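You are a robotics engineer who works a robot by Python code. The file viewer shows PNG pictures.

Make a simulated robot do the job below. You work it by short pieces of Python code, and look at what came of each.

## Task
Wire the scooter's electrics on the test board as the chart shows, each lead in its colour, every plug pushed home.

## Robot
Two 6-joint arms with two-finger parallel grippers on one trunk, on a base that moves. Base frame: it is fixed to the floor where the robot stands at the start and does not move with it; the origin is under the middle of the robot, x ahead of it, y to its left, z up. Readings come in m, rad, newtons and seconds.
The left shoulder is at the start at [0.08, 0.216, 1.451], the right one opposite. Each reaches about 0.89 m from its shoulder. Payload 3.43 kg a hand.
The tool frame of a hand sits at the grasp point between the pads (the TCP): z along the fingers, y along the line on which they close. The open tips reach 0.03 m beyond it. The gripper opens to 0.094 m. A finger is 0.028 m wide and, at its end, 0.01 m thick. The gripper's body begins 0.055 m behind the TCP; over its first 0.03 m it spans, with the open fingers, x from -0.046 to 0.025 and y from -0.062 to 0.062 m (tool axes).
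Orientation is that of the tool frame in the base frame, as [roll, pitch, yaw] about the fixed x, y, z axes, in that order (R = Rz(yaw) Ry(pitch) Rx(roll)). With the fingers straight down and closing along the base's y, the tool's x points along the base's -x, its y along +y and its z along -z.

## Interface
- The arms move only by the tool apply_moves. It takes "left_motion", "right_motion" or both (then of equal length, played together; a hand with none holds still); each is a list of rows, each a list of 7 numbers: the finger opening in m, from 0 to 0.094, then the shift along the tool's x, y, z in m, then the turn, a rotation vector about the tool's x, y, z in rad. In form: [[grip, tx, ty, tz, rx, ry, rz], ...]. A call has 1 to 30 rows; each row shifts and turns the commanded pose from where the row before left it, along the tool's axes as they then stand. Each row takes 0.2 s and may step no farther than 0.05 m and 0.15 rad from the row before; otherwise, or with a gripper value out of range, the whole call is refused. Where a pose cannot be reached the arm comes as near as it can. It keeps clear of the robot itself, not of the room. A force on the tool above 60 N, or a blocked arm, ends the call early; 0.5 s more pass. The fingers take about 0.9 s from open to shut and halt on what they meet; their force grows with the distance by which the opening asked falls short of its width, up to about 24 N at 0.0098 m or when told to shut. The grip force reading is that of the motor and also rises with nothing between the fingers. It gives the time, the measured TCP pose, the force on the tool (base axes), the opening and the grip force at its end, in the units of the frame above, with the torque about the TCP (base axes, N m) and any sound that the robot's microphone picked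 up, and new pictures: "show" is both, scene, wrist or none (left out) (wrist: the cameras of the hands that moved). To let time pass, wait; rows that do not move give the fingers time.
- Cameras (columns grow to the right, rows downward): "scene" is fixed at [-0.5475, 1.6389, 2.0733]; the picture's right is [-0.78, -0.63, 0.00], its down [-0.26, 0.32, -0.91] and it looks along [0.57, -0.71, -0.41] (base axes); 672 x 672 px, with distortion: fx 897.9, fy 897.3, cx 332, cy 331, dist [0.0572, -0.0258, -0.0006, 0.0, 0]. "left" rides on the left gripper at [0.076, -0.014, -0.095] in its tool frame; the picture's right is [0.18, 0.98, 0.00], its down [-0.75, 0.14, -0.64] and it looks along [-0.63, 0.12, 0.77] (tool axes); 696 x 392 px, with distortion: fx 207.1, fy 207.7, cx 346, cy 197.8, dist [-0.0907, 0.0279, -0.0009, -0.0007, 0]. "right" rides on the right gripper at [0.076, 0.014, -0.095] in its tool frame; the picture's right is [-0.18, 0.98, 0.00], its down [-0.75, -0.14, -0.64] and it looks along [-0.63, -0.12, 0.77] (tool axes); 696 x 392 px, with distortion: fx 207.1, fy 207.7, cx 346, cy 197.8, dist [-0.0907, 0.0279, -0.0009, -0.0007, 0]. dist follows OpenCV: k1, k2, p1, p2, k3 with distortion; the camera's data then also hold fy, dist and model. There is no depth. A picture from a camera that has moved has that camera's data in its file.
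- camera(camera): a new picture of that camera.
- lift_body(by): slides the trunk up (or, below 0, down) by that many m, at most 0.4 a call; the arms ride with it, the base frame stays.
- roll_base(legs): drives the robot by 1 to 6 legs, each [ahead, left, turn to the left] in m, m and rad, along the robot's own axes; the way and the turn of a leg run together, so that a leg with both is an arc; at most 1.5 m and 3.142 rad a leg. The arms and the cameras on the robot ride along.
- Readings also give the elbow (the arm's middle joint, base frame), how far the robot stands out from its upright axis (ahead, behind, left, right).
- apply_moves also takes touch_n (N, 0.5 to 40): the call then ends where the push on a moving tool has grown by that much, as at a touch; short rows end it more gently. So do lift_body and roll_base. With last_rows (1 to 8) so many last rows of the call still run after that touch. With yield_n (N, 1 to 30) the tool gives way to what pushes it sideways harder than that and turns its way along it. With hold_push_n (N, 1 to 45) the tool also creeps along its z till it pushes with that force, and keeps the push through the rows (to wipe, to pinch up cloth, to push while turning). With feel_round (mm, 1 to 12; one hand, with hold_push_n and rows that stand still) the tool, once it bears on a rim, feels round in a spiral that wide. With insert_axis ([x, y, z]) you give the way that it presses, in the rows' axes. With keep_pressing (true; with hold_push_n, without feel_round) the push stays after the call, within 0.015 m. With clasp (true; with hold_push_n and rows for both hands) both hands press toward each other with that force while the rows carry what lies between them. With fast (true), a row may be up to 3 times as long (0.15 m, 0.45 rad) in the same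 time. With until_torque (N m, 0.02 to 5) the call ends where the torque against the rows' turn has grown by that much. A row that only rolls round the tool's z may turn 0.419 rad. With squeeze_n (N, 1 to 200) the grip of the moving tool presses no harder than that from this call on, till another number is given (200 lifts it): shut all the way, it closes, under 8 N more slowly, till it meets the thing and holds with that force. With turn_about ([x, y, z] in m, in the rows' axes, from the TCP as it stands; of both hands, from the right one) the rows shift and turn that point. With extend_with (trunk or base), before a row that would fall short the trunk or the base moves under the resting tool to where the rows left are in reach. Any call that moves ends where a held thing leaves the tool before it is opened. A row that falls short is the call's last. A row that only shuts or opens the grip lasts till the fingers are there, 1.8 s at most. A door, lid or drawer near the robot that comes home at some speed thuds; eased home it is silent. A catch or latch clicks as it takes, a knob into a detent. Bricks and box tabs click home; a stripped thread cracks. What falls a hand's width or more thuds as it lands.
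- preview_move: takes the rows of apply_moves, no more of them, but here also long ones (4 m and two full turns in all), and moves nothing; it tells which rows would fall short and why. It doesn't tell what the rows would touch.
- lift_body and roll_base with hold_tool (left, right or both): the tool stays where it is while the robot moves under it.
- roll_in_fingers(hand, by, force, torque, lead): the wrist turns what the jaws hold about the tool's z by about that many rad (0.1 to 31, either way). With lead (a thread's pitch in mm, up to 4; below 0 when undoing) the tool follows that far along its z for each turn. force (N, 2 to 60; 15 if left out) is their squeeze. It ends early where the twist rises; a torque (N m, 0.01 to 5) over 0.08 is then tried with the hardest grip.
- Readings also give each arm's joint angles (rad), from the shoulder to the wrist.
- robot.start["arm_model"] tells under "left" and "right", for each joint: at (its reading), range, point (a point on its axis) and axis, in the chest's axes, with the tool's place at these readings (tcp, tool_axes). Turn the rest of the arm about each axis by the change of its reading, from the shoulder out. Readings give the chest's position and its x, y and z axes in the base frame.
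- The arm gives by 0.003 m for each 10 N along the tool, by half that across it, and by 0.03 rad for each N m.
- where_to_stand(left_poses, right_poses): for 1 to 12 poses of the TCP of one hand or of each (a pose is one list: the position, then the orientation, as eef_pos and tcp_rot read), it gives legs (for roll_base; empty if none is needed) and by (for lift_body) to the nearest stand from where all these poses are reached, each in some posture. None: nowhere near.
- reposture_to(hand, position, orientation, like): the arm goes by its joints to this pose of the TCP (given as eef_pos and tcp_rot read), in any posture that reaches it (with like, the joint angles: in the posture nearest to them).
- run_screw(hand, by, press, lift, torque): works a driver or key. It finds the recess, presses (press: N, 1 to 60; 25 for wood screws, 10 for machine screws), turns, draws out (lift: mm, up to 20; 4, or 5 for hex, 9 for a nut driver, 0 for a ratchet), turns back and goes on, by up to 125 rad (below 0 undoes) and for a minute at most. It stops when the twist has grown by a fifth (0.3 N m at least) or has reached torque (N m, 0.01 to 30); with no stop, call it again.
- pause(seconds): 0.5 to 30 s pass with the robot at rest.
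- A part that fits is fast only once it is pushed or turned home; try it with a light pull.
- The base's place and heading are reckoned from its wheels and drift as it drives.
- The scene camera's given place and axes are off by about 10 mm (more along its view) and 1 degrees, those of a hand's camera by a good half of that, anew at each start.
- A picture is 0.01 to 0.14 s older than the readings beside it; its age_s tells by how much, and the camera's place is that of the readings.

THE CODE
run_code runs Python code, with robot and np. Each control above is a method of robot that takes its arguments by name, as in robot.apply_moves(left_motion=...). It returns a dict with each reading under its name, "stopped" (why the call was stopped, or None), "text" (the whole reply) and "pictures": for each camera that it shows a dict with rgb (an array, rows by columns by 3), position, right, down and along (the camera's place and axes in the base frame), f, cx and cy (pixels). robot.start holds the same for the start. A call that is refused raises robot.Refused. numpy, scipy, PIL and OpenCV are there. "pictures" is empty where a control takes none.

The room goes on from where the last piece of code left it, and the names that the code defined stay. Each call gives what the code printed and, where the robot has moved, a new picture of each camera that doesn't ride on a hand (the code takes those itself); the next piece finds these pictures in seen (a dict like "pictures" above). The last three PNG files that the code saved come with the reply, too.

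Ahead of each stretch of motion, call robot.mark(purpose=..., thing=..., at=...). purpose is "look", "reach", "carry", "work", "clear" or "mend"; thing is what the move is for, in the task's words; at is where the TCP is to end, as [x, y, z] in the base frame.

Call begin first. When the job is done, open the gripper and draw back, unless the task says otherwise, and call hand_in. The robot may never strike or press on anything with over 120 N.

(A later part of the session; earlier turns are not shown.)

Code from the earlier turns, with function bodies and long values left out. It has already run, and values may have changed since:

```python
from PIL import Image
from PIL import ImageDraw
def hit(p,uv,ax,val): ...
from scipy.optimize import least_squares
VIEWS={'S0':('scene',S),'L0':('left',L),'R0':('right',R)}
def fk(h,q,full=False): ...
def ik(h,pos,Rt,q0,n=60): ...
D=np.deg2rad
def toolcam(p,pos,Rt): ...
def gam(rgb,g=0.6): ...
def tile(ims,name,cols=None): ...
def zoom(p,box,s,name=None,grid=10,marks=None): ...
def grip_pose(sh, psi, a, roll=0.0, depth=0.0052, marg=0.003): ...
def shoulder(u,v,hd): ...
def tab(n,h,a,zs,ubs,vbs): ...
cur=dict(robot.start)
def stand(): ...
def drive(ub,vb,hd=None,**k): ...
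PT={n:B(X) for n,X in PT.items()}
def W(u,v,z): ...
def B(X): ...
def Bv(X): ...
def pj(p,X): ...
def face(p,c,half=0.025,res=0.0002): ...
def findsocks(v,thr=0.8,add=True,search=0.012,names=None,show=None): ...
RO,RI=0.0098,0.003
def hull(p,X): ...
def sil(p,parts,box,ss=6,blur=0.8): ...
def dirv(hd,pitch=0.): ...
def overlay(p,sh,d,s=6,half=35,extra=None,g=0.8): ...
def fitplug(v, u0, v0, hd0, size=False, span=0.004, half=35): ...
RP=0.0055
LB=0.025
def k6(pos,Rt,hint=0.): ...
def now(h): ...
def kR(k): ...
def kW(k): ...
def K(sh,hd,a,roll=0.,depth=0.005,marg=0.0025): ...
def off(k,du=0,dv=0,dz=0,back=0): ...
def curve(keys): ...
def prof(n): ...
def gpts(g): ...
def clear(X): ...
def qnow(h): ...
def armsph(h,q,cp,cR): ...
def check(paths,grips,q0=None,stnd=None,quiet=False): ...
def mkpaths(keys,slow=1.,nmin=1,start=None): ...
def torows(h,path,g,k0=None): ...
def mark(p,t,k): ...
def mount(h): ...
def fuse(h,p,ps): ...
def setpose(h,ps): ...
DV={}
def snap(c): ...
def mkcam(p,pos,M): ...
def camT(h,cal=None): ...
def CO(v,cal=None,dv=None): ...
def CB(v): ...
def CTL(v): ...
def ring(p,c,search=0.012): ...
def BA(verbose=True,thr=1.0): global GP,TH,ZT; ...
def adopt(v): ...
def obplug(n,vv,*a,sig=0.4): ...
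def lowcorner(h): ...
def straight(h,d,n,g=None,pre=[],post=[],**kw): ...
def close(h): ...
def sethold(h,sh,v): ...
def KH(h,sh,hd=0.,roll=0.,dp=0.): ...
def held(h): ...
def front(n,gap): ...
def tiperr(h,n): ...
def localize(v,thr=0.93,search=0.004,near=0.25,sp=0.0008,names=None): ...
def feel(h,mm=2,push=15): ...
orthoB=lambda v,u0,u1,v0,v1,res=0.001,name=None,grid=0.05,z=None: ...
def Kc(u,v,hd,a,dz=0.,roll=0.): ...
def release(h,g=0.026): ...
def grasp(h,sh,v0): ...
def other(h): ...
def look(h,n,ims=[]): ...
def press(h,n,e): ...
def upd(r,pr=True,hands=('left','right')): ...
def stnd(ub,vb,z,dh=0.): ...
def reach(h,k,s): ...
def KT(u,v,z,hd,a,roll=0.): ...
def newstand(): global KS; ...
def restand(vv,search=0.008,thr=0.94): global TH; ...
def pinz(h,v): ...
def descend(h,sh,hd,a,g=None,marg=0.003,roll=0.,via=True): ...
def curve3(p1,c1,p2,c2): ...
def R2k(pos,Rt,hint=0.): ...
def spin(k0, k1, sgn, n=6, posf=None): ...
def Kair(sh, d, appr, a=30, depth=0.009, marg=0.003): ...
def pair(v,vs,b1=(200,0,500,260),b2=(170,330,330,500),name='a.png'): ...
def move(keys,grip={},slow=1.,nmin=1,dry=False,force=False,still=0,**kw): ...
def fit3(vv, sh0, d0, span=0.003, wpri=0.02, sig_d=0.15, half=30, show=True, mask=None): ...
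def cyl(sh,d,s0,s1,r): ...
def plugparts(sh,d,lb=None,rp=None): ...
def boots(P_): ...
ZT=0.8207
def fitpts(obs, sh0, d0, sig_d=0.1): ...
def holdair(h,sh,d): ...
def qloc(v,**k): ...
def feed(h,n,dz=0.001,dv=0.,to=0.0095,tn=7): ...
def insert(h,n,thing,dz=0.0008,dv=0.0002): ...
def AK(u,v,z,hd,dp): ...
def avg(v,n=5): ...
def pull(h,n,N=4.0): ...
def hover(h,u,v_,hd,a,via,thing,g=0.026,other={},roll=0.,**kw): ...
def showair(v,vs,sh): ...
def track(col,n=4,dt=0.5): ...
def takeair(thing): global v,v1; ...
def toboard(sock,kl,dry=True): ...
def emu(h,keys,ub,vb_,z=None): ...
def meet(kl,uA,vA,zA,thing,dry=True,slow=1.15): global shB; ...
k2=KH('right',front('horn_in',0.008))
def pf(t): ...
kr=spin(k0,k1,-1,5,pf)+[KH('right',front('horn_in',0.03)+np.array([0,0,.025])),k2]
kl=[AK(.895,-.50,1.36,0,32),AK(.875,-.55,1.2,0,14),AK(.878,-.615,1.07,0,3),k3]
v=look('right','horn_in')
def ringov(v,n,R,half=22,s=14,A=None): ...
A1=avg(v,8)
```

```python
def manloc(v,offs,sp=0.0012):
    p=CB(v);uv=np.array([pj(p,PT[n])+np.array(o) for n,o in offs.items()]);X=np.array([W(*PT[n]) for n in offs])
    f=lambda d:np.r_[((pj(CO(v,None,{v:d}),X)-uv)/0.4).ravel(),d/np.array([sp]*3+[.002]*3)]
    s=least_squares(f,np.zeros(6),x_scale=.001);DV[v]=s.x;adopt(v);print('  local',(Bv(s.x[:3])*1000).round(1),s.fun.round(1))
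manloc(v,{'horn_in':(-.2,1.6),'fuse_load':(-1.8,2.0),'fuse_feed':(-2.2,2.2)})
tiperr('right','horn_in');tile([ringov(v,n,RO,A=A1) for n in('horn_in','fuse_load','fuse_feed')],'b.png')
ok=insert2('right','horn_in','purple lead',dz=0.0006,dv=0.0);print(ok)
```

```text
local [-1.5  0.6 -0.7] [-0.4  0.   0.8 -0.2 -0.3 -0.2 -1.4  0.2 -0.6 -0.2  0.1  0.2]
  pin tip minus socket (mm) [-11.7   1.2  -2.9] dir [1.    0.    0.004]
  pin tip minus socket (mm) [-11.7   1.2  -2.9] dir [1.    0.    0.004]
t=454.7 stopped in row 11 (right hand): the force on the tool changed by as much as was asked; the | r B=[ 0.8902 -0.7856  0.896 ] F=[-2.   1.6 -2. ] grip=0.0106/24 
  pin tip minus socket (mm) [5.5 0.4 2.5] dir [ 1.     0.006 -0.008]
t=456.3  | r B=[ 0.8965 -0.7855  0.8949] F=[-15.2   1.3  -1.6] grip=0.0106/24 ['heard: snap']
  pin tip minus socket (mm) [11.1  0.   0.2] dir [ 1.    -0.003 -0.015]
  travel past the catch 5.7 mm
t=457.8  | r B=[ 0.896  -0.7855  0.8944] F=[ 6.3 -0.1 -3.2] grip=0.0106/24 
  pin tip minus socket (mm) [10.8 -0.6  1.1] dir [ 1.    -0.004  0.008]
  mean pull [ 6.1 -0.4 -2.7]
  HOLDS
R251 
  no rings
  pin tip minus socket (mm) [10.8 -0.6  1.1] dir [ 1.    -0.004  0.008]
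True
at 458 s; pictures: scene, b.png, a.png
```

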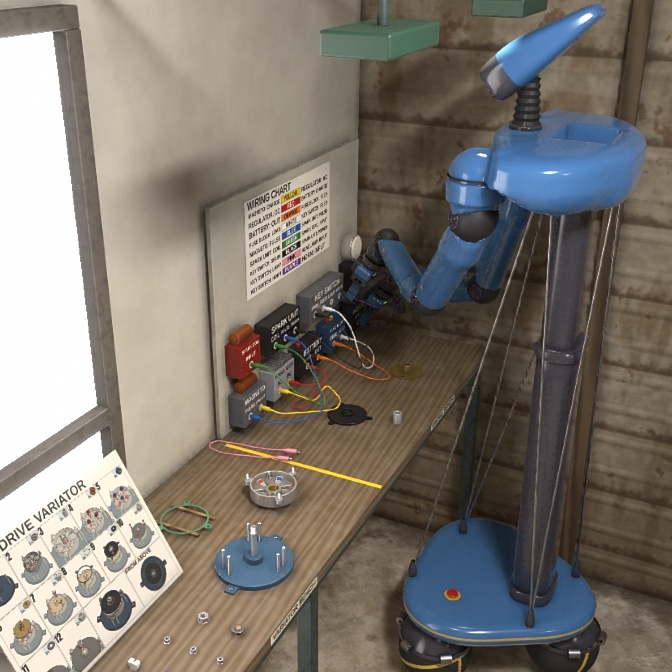

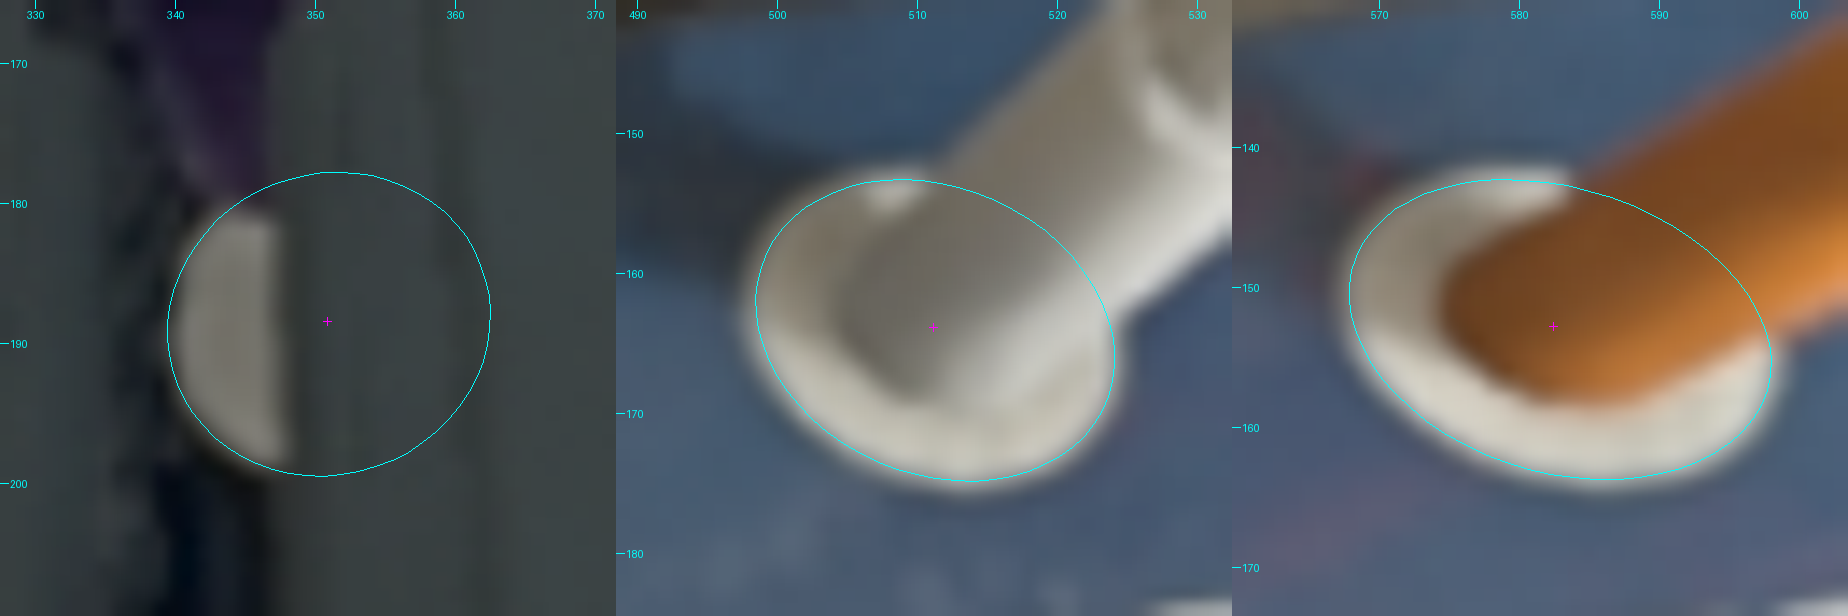

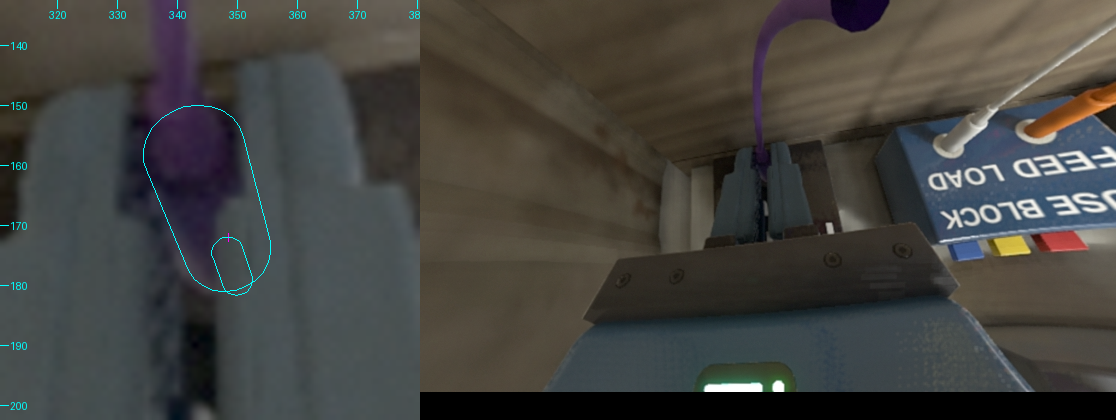

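```python
mark('clear','purple lead',now('right'));release('right',0.026)
v=look('left','ks_horn')
vs=snap('scene');zoom(gam(avg(vs,6),.6),(325,250,435,350),11,'b.png',grid=10)
```

```text
t=459.6  | r B=[ 0.8963 -0.7869  0.8925] F=[-0.2 -0.5  0.7] grip=0.0264/0 
L252 ks_lamp [-0.7  1.3] 0.98; lamp_in [1.5 1.1] 0.98
  local [-1.6  0.  -0.5] cost 1.6
  pin tip minus socket (mm) [-14.2   2.1   1. ] dir [1.    0.003 0.   ]
at 460 s; pictures: scene, a.png, b.png
```

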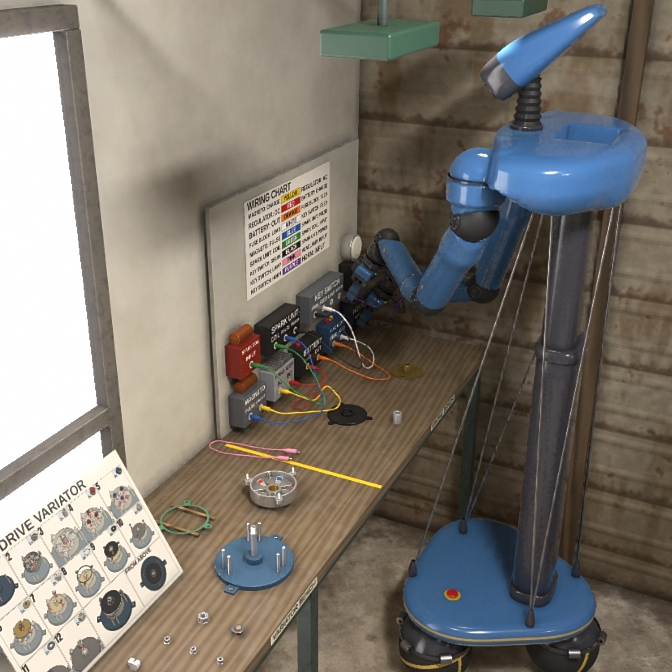

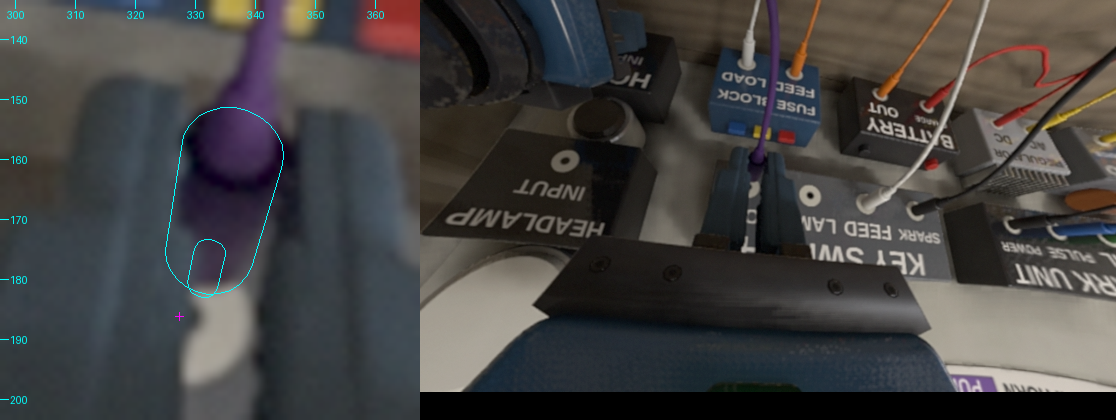

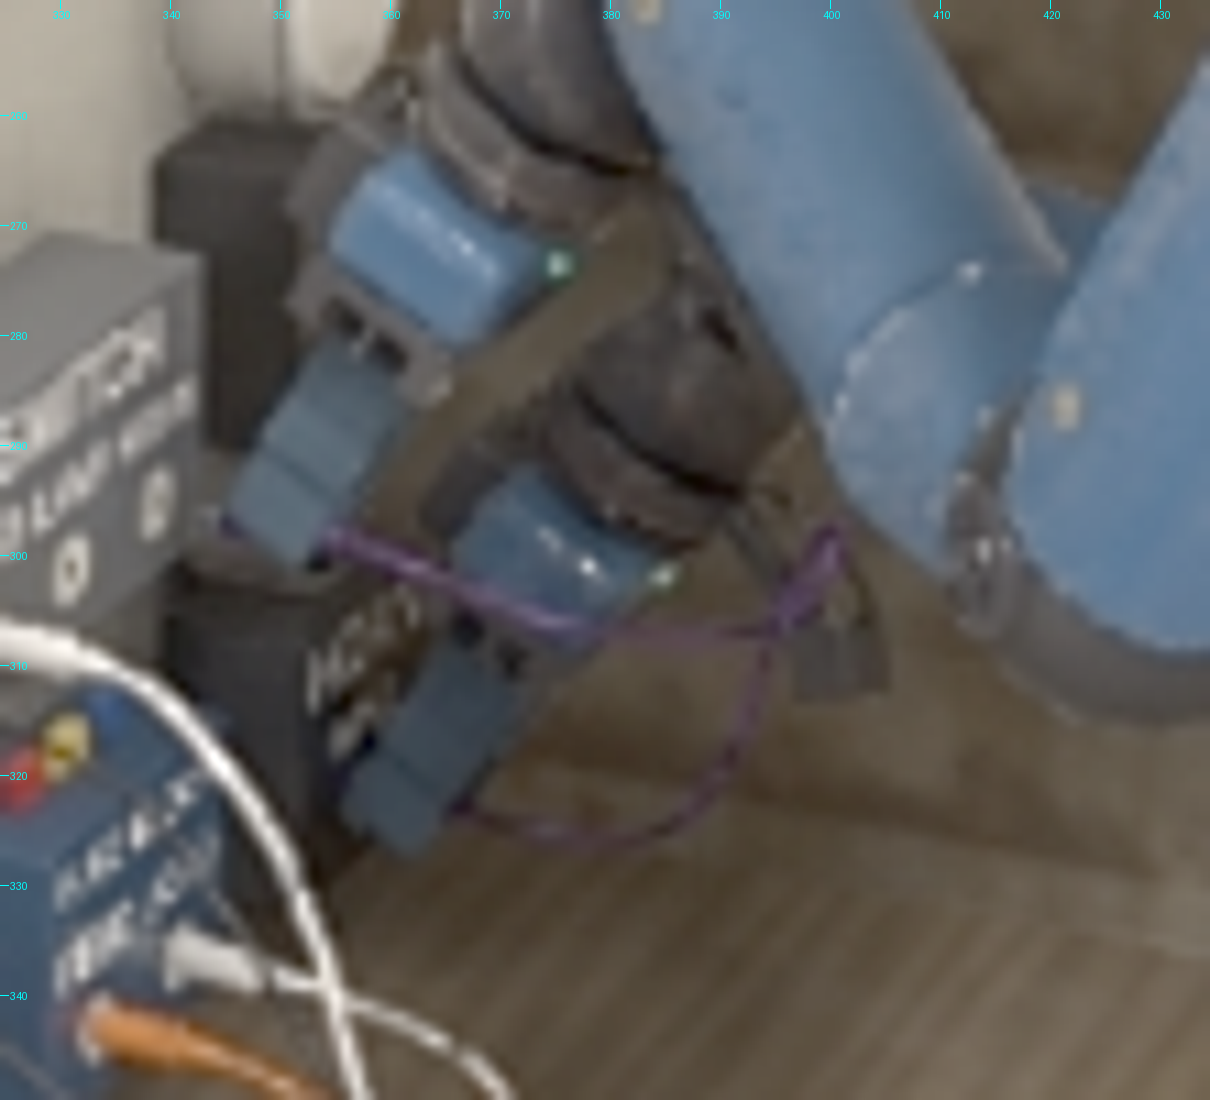

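```python
ok=insert2('left','ks_horn','purple lead',dz=0.0006,dv=0.0);print(ok)
vs=snap('scene');zoom(gam(avg(vs,6),.6),(325,250,435,350),11,'b.png',grid=10)
```

```text
pin tip minus socket (mm) [-14.2   2.1   1. ] dir [1.    0.003 0.   ]
t=462.4 stopped in row 11 (left hand): the force on the tool changed by as much as was asked; the  | l B=[ 0.8907 -0.6336  1.0464] F=[-3.4  0.8  0. ] grip=0.0106/24 
  pin tip minus socket (mm) [3.8 0.2 0.5] dir [ 1.     0.003 -0.006]
t=464.2  | l B=[ 0.8948 -0.6344  1.0473] F=[-15.3   1.8  -0.9] grip=0.0109/24 ['heard: snap']
  pin tip minus socket (mm) [ 9.5 -0.2  0.5] dir [ 1.     0.006 -0.014]
  travel past the catch 5.7 mm
t=465.5  | l B=[ 0.8946 -0.6343  1.0457] F=[ 5.2 -1.4 -2.1] grip=0.0109/24 
  pin tip minus socket (mm) [9.7 0.  0.9] dir [1.    0.003 0.008]
  mean pull [ 4.  -1.2 -1.3]
  HOLDS
L257 ks_lamp [-0.1  0.1] 0.98; lamp_in [-0.1  0.1] 0.97
  local [-0.   0.1 -0.1] cost 0.0
  pin tip minus socket (mm) [9.7 0.1 0.8] dir [1.    0.003 0.008]
True
at 466 s; pictures: scene, a.png, b.png
```

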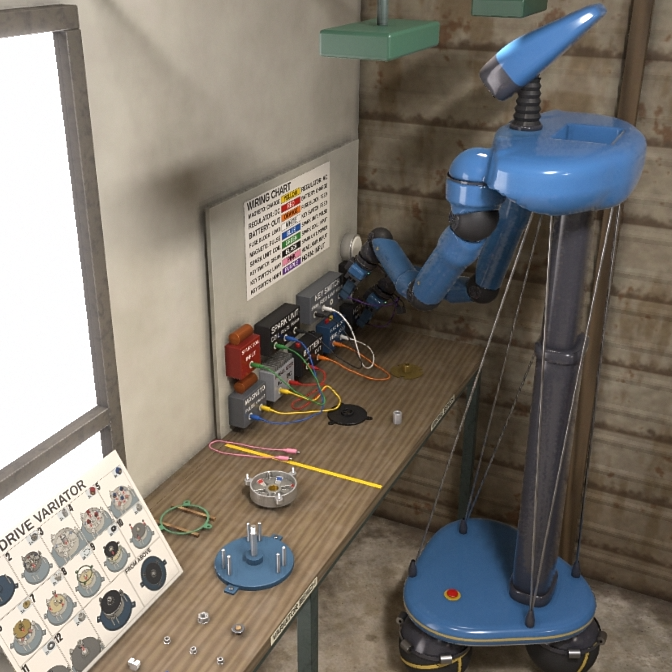

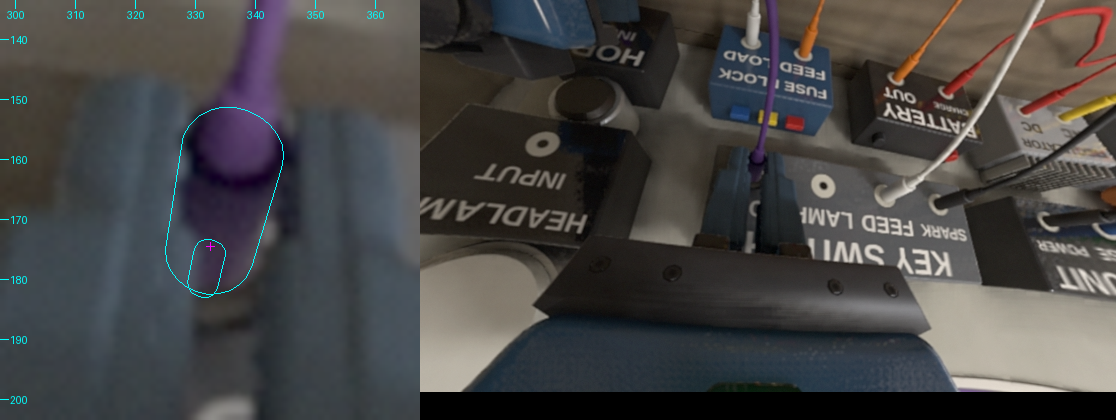

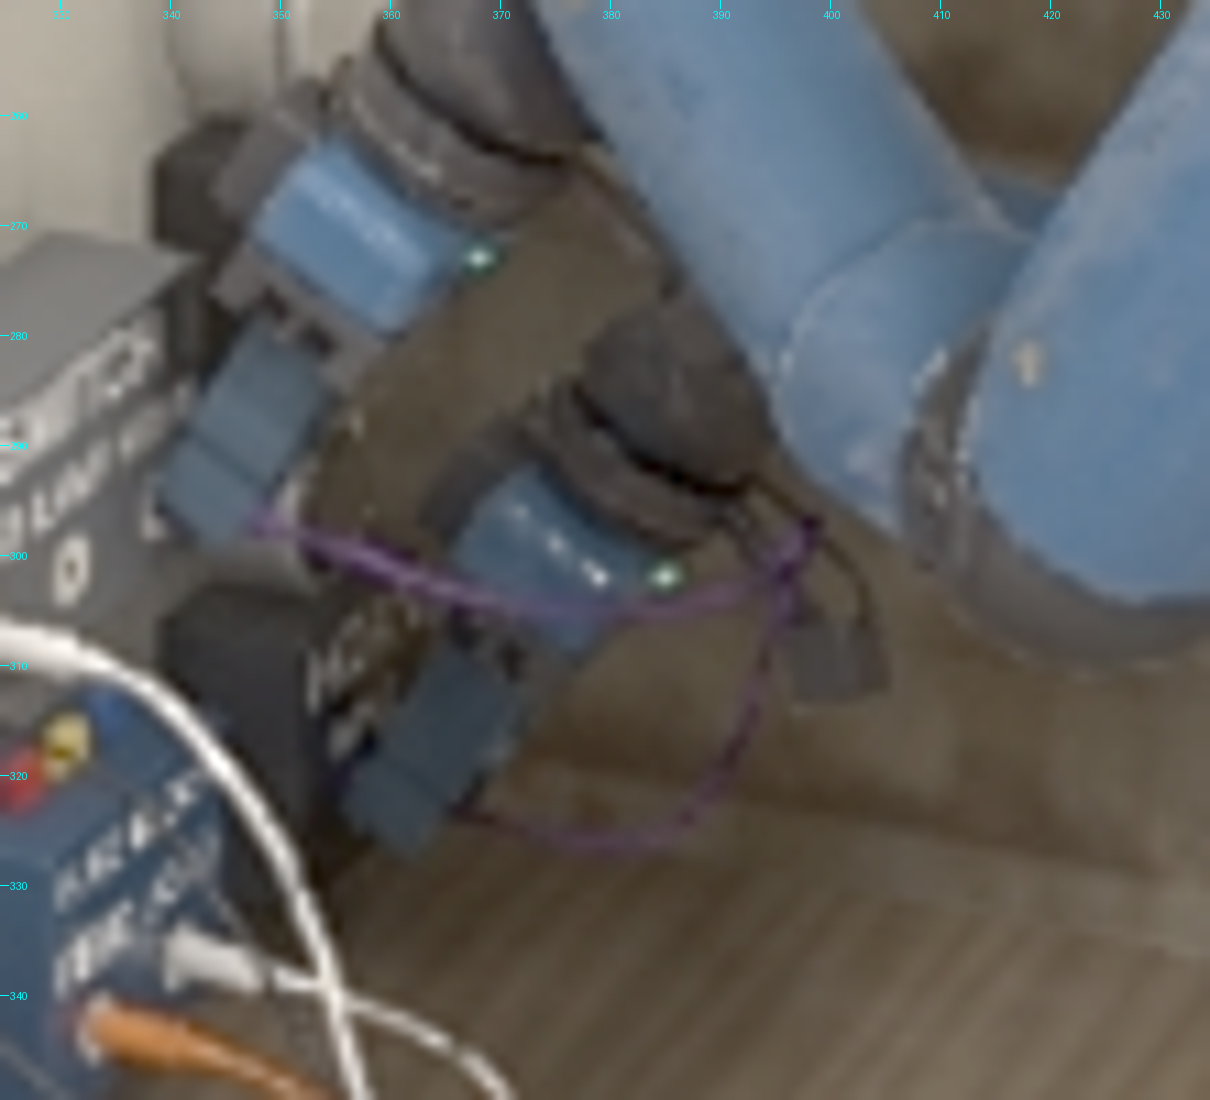

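```python
c=CB(vs);p0,p1=hit(c,(279,457.3),2,ZT+RP),hit(c,(288,457.9),2,ZT+RP);print((p0+p1)/2,np.degrees(np.arctan2(*(p1-p0)[1::-1])))
sh=np.array([.775,.004,ZT+RP])+dirv(np.pi)*LB/2
S=stand();print([(a,reach('left',K(sh,180,a,marg=.004),S)) for a in(20,22,24,26)])
kbl=off(now('left'),back=0.03,du=-0.004);kbr=off(now('right'),back=0.03,du=-0.004)
kh=off(K(sh,180,23,marg=.004),dz=0.028,back=0.012)
kl=[kbl,KT(.845,-.52,1.12,14,30),KT(.80,-.2,1.11,80,24),KT(.79,-.02,1.0,155,20),kh]
kr=[kbr,KT(.855,-.80,1.02,3,30),KT(.845,-.785,1.12,8,33)]
P_=move({'left':kl,'right':kr},{'left':.026,'right':.026},dry=True)
```

```text
[0.7758 0.0088 0.8262] -160.8354254886627
[(20, '0.35'), (22, '0.33'), (24, '0.31'), (26, ' -- ')]
left rows 28 ikerr 0.0829 margin 0.00 dq 0.19 q [ 0.49  0.6   0.8  -0.19 -1.75  2.65] {('fing', 'upbox'): (0.0144, 0), ('cam', 'upbox'): (0.014, 23), ('arm', 'upbox'): (0.0075, 25)}
right rows 28 ikerr 0.0000 margin 0.21 dq 0.04 q [ 0.33  0.17  2.15  0.26 -1.8  -0.35] {('fing', 'lowbox'): (0.0043, 0)}
 arms apart 0.062
PREVIEW left hand would fall short: row 8, 9, 10, 11, 12, 13, 14, 16, 27, 28 (row 8: joint 5 at its end (1 is at the shoulder); short by 0.01 m and 0.035 rad; another posture of the arm reaches the last pose; with extend_with the robot looks for a place from which the rows are in reach)
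at 466 s; pictures: scene
```

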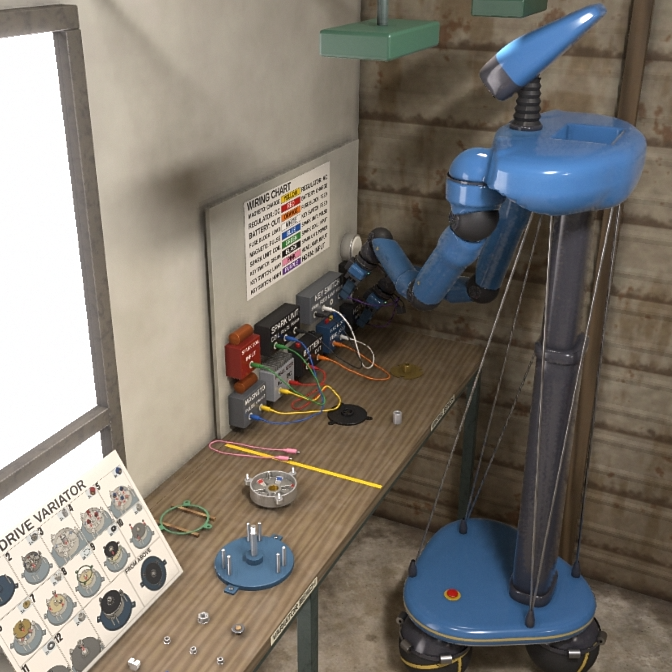

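```python
ims=[]
for vv in('L198','L238',[k for k in VIEWS if k[0]=='L' and 231<int(k[1:])<235][0]):
    s_,h_,im=fitplug(vv,.775,.005,185,half=30);ims.append(im)
tile(ims,'a.png')
```

```text
L198 centre [0.7788 0.0103] hd 194.4 sh [0.7667 0.0072 0.8262] cost 0.106 []
L238 centre [0.7795 0.0113] hd 192.3 sh [0.7673 0.0086 0.8262] cost 0.092 []
L232 centre [0.7797 0.0103] hd 194.7 sh [0.7676 0.0071 0.8262] cost 0.101 []
at 466 s; pictures: a.png
```

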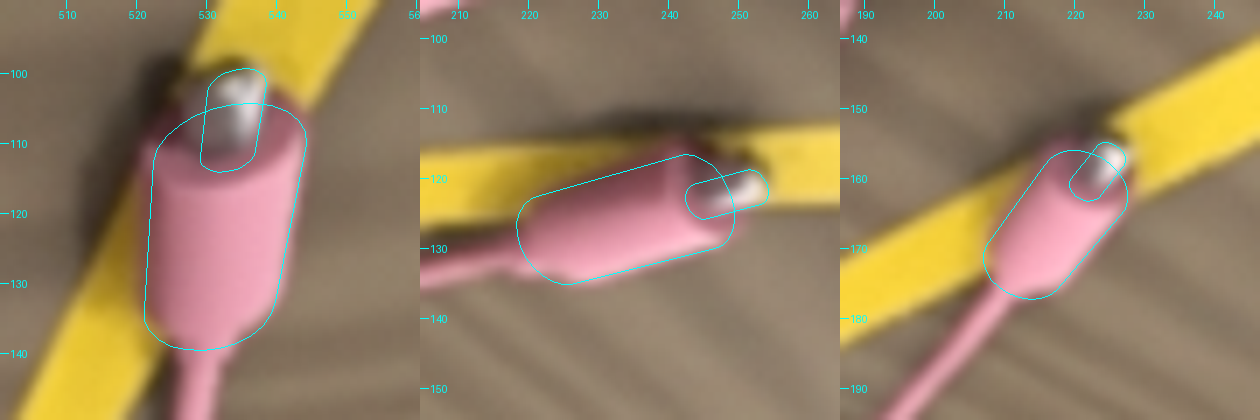

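```python
cpk=np.array([.7785,.0098,ZT+RP]);sh=cpk+dirv(D(194))*LB/2
for hd in(186,190,194):
    print(hd,[(a,reach('left',K(sh,hd,a,marg=.004),S),reach('left',off(K(sh,hd,a,marg=.004),dz=.028,back=.008),S)) for a in(20,22,24,26)])
def qof(h,k,q0=None):
    cp,cR=stand();pos,Rt=kW(k);q,e=ik(h,cR.T@(pos-cp),cR.T@Rt,qnow(h) if q0 is None else q0,200);return q,e
def kof(h,q,hint=0.):
    cp,cR=stand();p,Rt=fk(h,q,True)[:2];return k6(cp+cR@p,cR@Rt,hint)
def jkeys(h,qs,n=5,hint=0.):
    out=[]
    for a,b in zip(qs[:-1],qs[1:]):
        for t in np.linspace(0,1,n+1)[1:]:
            k=kof(h,a+(b-a)*t,hint);hint=k[3];out.append(k)
    return out
kh=off(K(sh,190,22,marg=.004),dz=0.028,back=0.008)
qh,e=qof('left',kh,np.array([.49,.6,.8,-.19,-1.75,2.65]));print(qh,e)
q1,e=qof('left',KT(.84,-.54,1.12,8,30));print(q1,e)
for k in jkeys('left',[q1,qh],8): print(k[:3].round(3),np.degrees(k[3:]).round(0))
```

```text
186 [(20, '0.26', '0.28'), (22, '0.24', '0.27'), (24, ' -- ', '0.26'), (26, ' -- ', '0.25')]
190 [(20, '0.20', '0.22'), (22, '0.19', '0.21'), (24, ' -- ', '0.20'), (26, ' -- ', '0.19')]
194 [(20, '0.15', '0.16'), (22, '0.13', '0.16'), (24, ' -- ', '0.15'), (26, ' -- ', '0.13')]
[ 0.5317  0.6409  0.716  -0.1315 -1.7171  2.7903] 5.8090450013246235e-06
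[-0.7259  0.4131  1.8097 -0.407  -1.8414  0.6804] 1.352907798522445e-05
[ 0.885 -0.478  1.087] [29. 25. -3.]
[ 0.916 -0.407  1.054] [51. 21. -5.]
[ 0.933 -0.33   1.022] [74. 17. -5.]
[ 0.934 -0.251  0.992] [97. 15. -3.]
[ 0.92  -0.175  0.962] [120.  14.  -1.]
[ 0.891 -0.103  0.935] [143.  15.   0.]
[ 0.849 -0.04   0.911] [167.  18.   1.]
[0.797 0.012 0.89 ] [190.  22.  -0.]
at 466 s; pictures: none, as the robot has not moved
```

```python
for a in(20,21,22):
    print(a,[(dz,qof('left',off(K(sh,190,a,marg=.0045),dz=dz),qh)[0][2].round(2),round(qof('left',off(K(sh,190,a,marg=.0045),dz=dz),qh)[1],4)) for dz in(0,-.005,-.01,-.015)])
def qvia(h,X,qw,q0):
    cp,cR=stand();f=lambda x:B(cp+cR@fk(h,np.r_[x,qw],True)[0])-np.array(X)
    return np.r_[least_squares(f,q0[:3]).x,qw]
kh=off(K(sh,190,21,marg=.0045),dz=0.028,back=0.008);qh,e=qof('left',kh,qh)
qa=qvia('left',(.82,-.28,1.11),(-.25,-1.80,1.55),q1);qb=qvia('left',(.79,-.03,1.02),(-.15,-1.80,2.40),qa)
kl=[kbl,KT(.84,-.54,1.12,8,30)]+jkeys('left',[q1,qa,qb,qh],2)
for k in kl: print(k[:3].round(3),np.degrees(k[3:]).round(0))
P_=move({'left':kl,'right':kr},{'left':.026,'right':.026},dry=True)
```

```text
20 [(0, np.float64(0.55), np.float64(0.0)), (-0.005, np.float64(0.49), np.float64(0.0)), (-0.01, np.float64(0.42), np.float64(0.0)), (-0.015, np.float64(0.28), np.float64(0.0))]
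21 [(0, np.float64(0.48), np.float64(0.0)), (-0.005, np.float64(0.4), np.float64(0.0)), (-0.01, np.float64(0.22), np.float64(0.0001)), (-0.015, np.float64(0.27), np.float64(0.0029))]
22 [(0, np.float64(0.38), np.float64(0.0)), (-0.005, np.float64(0.22), np.float64(0.0005)), (-0.01, np.float64(0.28), np.float64(0.0035)), (-0.015, np.float64(0.12), np.float64(0.0079))]
[ 0.874 -0.633  1.072] [ 0. 30. -0.]
[ 0.84 -0.54  1.12] [ 8. 30.  0.]
[ 0.851 -0.402  1.109] [ 43.  26. -17.]
[ 0.82 -0.28  1.11] [ 82.  13. -30.]
[ 0.827 -0.155  1.064] [126.  -0. -25.]
[ 0.79 -0.03  1.02] [167.  -6. -16.]
[0.813 0.001 0.938] [178.   6.  -5.]
[0.797 0.012 0.89 ] [190.  21.  -0.]
left rows 32 ikerr 0.0000 margin 0.14 dq 0.23 q [ 0.53  0.62  0.76 -0.13 -1.72  2.79] {('fing', 'upbox'): (0.014, 0), ('cam', 'upbox'): (0.012, 28)}
right rows 32 ikerr 0.0000 margin 0.21 dq 0.04 q [ 0.33  0.17  2.15  0.26 -1.8  -0.35] {('fing', 'lowbox'): (0.0039, 0)}
 arms apart 0.062
at 466 s; pictures: scene
```

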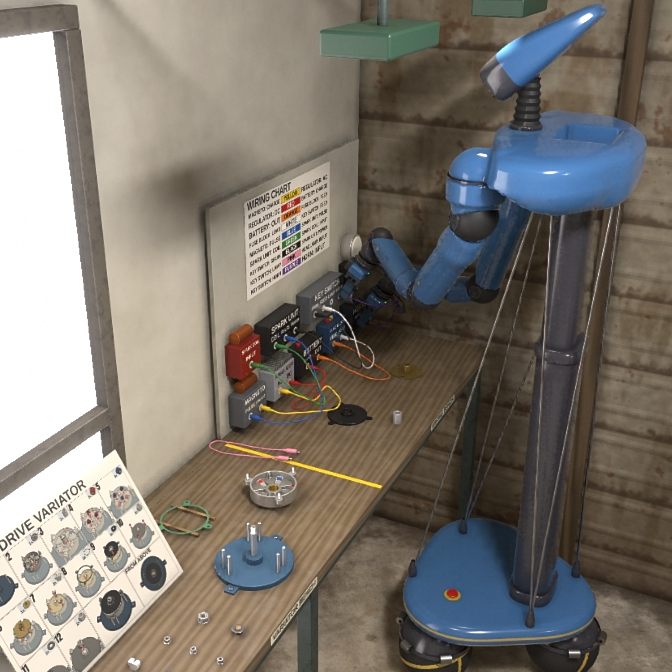

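```python
kh=off(K(sh,190,23,marg=.004),dz=0.028+0.025,back=0.008);qh,e=qof('left',kh,qh);print(qh,e)
qa=qvia('left',(.81,-.28,1.115),(-.25,-1.80,1.55),q1);qb=qvia('left',(.775,-.02,1.035),(-.15,-1.82,2.40),qa)
kl=[kbl,KT(.84,-.54,1.12,8,30)]+jkeys('left',[q1,qa,qb,qh],2)
kr=[kbr,KT(.855,-.80,1.02,3,30),KT(.848,-.785,1.135,8,35)]
P_=move({'left':kl,'right':kr},{'left':.026,'right':.026},dry=True)
ok,_=check(P_,{'left':.026,'right':.026},quiet=True);assert ok
mark('clear','purple lead',kbl);release('left',0.026)
mark('reach','pink lead',K(sh,190,23))
r=move({'left':kl,'right':kr},{'left':.026,'right':.026})
vs=snap('scene');zoom(gam(avg(vs,4),.7),(200,230,440,490),4,'b.png',grid=20)
```

```text
[ 0.5293  0.6241  0.8232 -0.1393 -1.8232  2.7789] 1.42071589808001e-05
left rows 32 ikerr 0.0000 margin 0.14 dq 0.22 q [ 0.53  0.62  0.82 -0.14 -1.82  2.78] {('fing', 'upbox'): (0.0142, 0)}
right rows 32 ikerr 0.0000 margin 0.21 dq 0.04 q [ 0.34  0.19  2.18  0.28 -1.8  -0.34] {('fing', 'lowbox'): (0.0041, 0)}
 arms apart 0.062
t=466.8  | l B=[ 0.8937 -0.6344  1.0467] F=[ 0.1 -0.3 -0.3] grip=0.0257/0 
left rows 32 ikerr 0.0000 margin 0.14 dq 0.22 q [ 0.53  0.64  0.8  -0.14 -1.81  2.78] {('fing', 'upbox'): (0.0144, 0)}
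right rows 32 ikerr 0.0000 margin 0.21 dq 0.04 q [ 0.33  0.19  2.17  0.27 -1.8  -0.33] {('fing', 'lowbox'): (0.0038, 0)}
 arms apart 0.062
t=470.6  | l B=[ 0.8097 -0.2451  1.1131] F=[-0.4  1.   0.7] grip=0.0257/0 | r B=[ 0.8563 -0.799   1.0105] F=[-0.6  0.5 -1.4] grip=0.0264/0 
t=474.4  | l B=[0.7953 0.0131 0.9126] F=[ 0.5 -0.4 -0.4] grip=0.0257/0 | r B=[ 0.8476 -0.784   1.1357] F=[ 0.4 -1.1  0.9] grip=0.0264/0 
  err mm [-1.8  1.  -1.9] deg [ 0.03 -0.08 -0.14]
  err mm [-0.4  1.   0.7] deg [0.08 0.12 0.03]
at 474 s; pictures: scene, b.png
```

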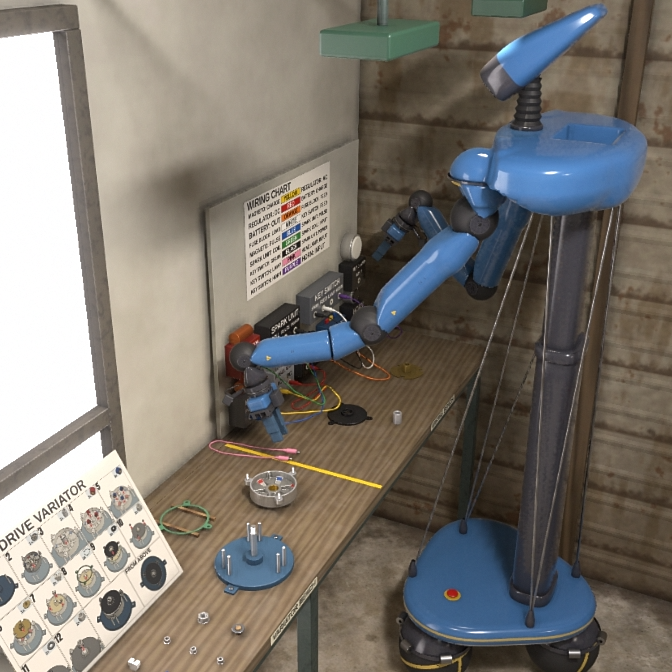

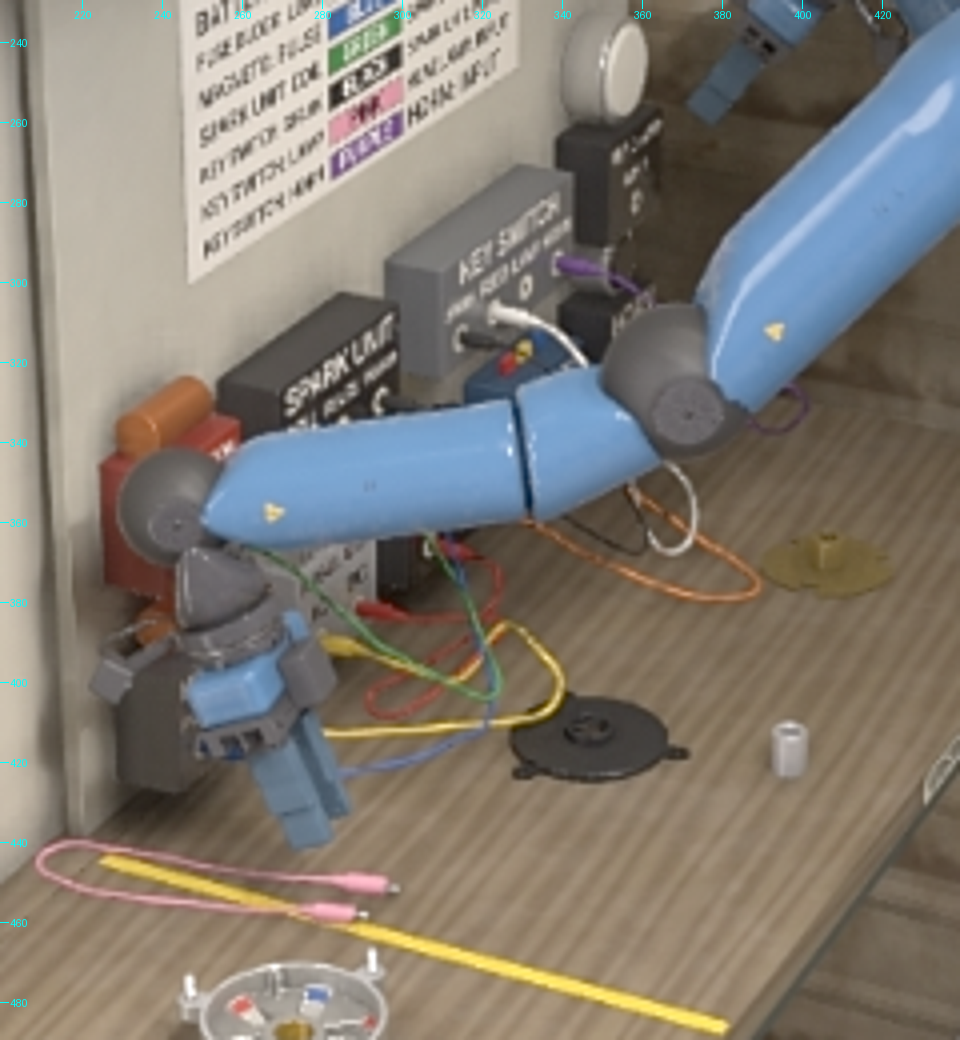

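```python
upd(robot.lift_body(by=-0.025));print(cur['chest position'],now('left'),now('right'))
v=snap('left');s1,h1,im=fitplug(v,cpk[0],cpk[1],194,half=42)
T=Image.new('RGB',(420+1392,784));T.paste(im,(0,0));T.paste(zoom(gam(VIEWS[v][1]['rgb'],.8),(0,0,696,392),2,grid=0),(420,0));T.save('a.png')
vr=snap('right');zoom(gam(VIEWS[vr][1]['rgb'],.7),(0,0,696,392),2,'b.png',grid=0)
```

```text
t=475.4  | l B=[0.7953 0.0128 0.8886] F=[-0.  -0.1 -0.2] grip=0.0257/0 | r B=[ 0.8476 -0.7842  1.1107] F=[0.2 0.5 0.2] grip=0.0264/0 
[0.4199, -0.3993, 1.4262] [ 0.7953  0.0128  0.8886  3.3167  0.4    -0.0024] [ 0.8476 -0.7842  1.1107  0.1431  0.613   0.0005]
L260 centre [0.7774 0.0101] hd 195.3 sh [0.7653 0.0068 0.8262] cost 0.037 []
at 475 s; pictures: scene, a.png, b.png
```

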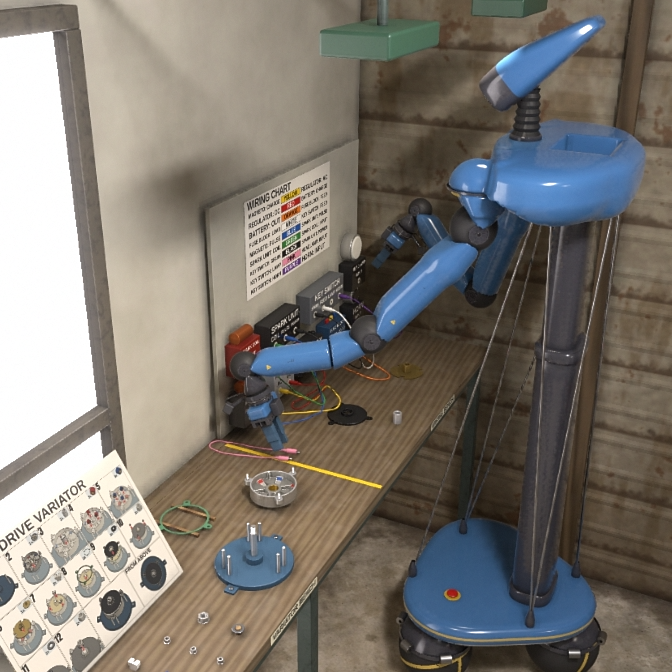

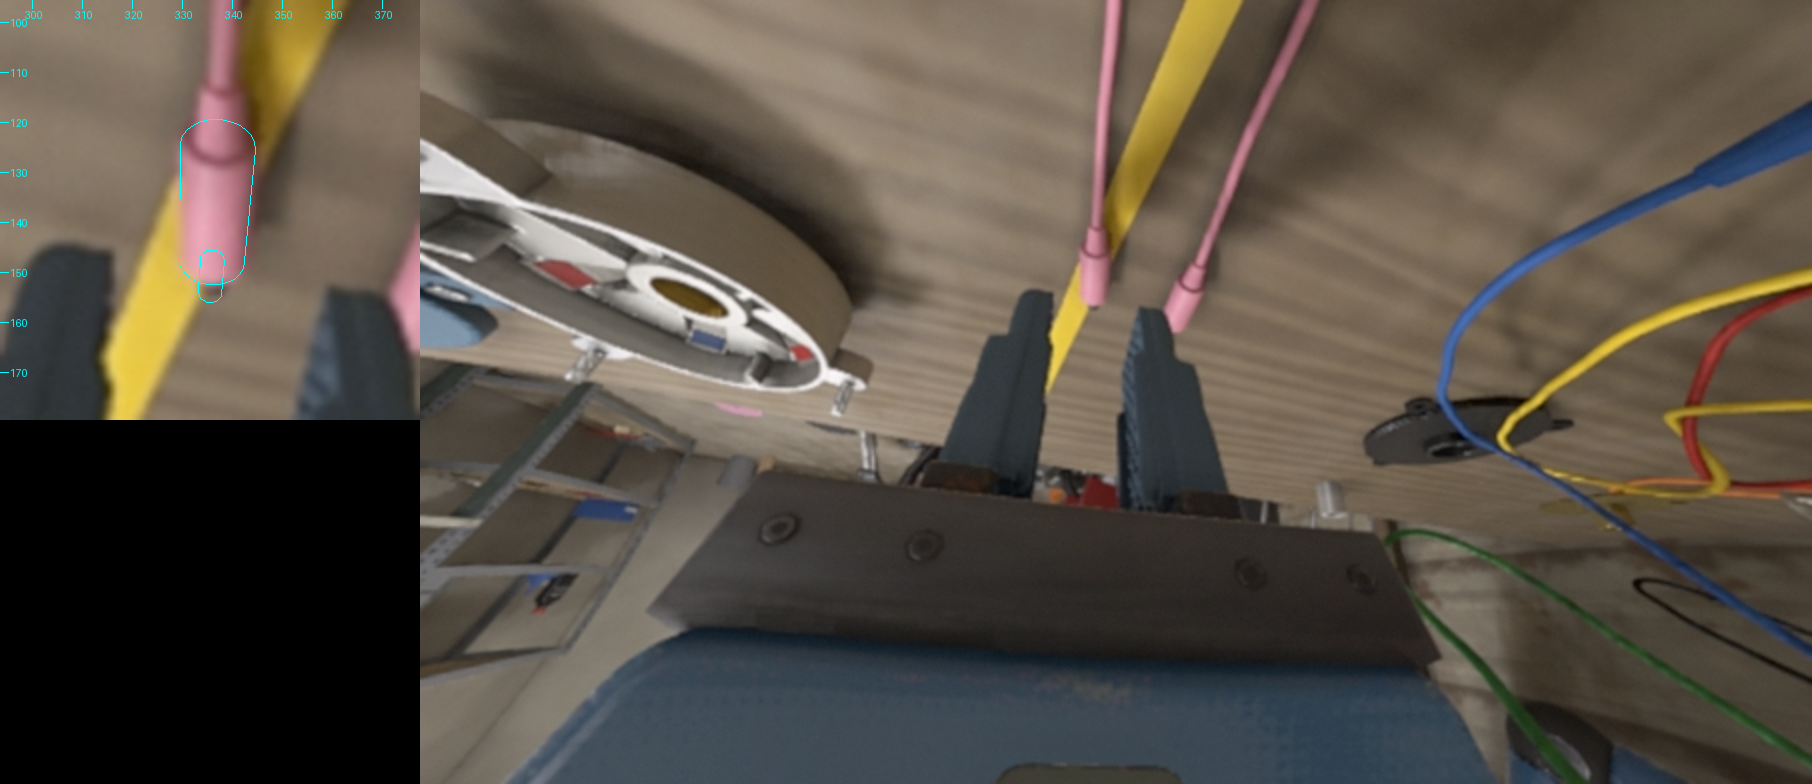

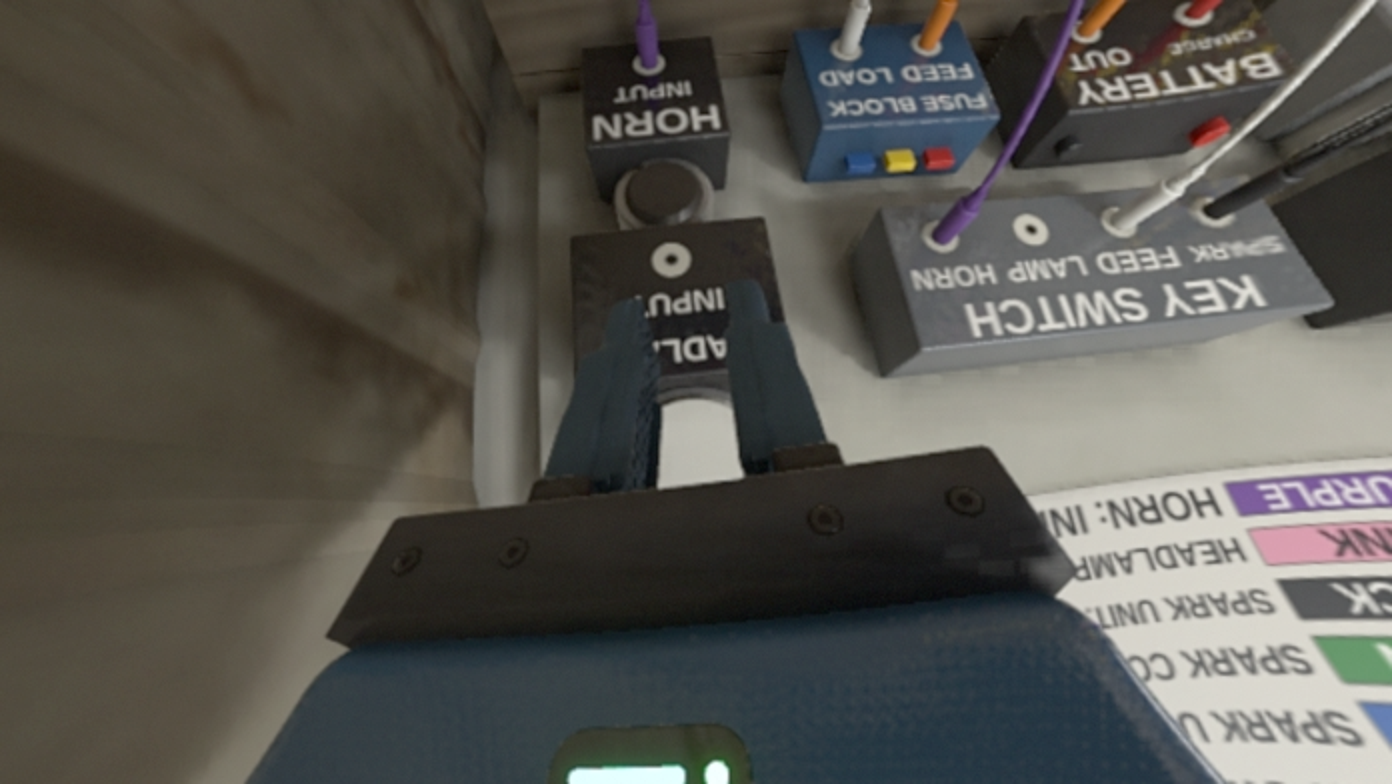

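```python
s2=s1-0.02*dirv(h1)+0.02*dirv(D(192.5))-0.0004*dirv(h1)
mark('reach','pink lead',K(s2,192.5,23))
v0=descend('left',s2,192.5,23,marg=0.004)
```

```text
left rows 3 ikerr 0.0000 margin 0.17 dq 0.10 q [ 0.54  0.69  0.6  -0.12 -1.67  2.83] {('fing', 'table'): (0.002, 2)}
 arms apart 0.311
t=476.5  | l B=[0.7915 0.0126 0.8567] F=[ 0.2 -0.1  0. ] grip=0.0257/0 
  err mm [-1.5 -1.3  1.1] deg [-0.16 -0.08  0.3 ]
t=478.2 stopped in row 6 (left hand): the force on the tool changed by as much as was asked; the c | l B=[0.7933 0.0132 0.8533] F=[-0.2  0.6  0.6] grip=0.0257/1 
 low corner [0.7949 0.0129 0.8206]
L262 centre [0.777  0.0089] hd 195.5 sh [0.765  0.0056 0.8262] cost 0.152 []
  refit minus plan (mm) [-0.5 -2.3  0. ]
at 478 s; pictures: scene, a.png
```

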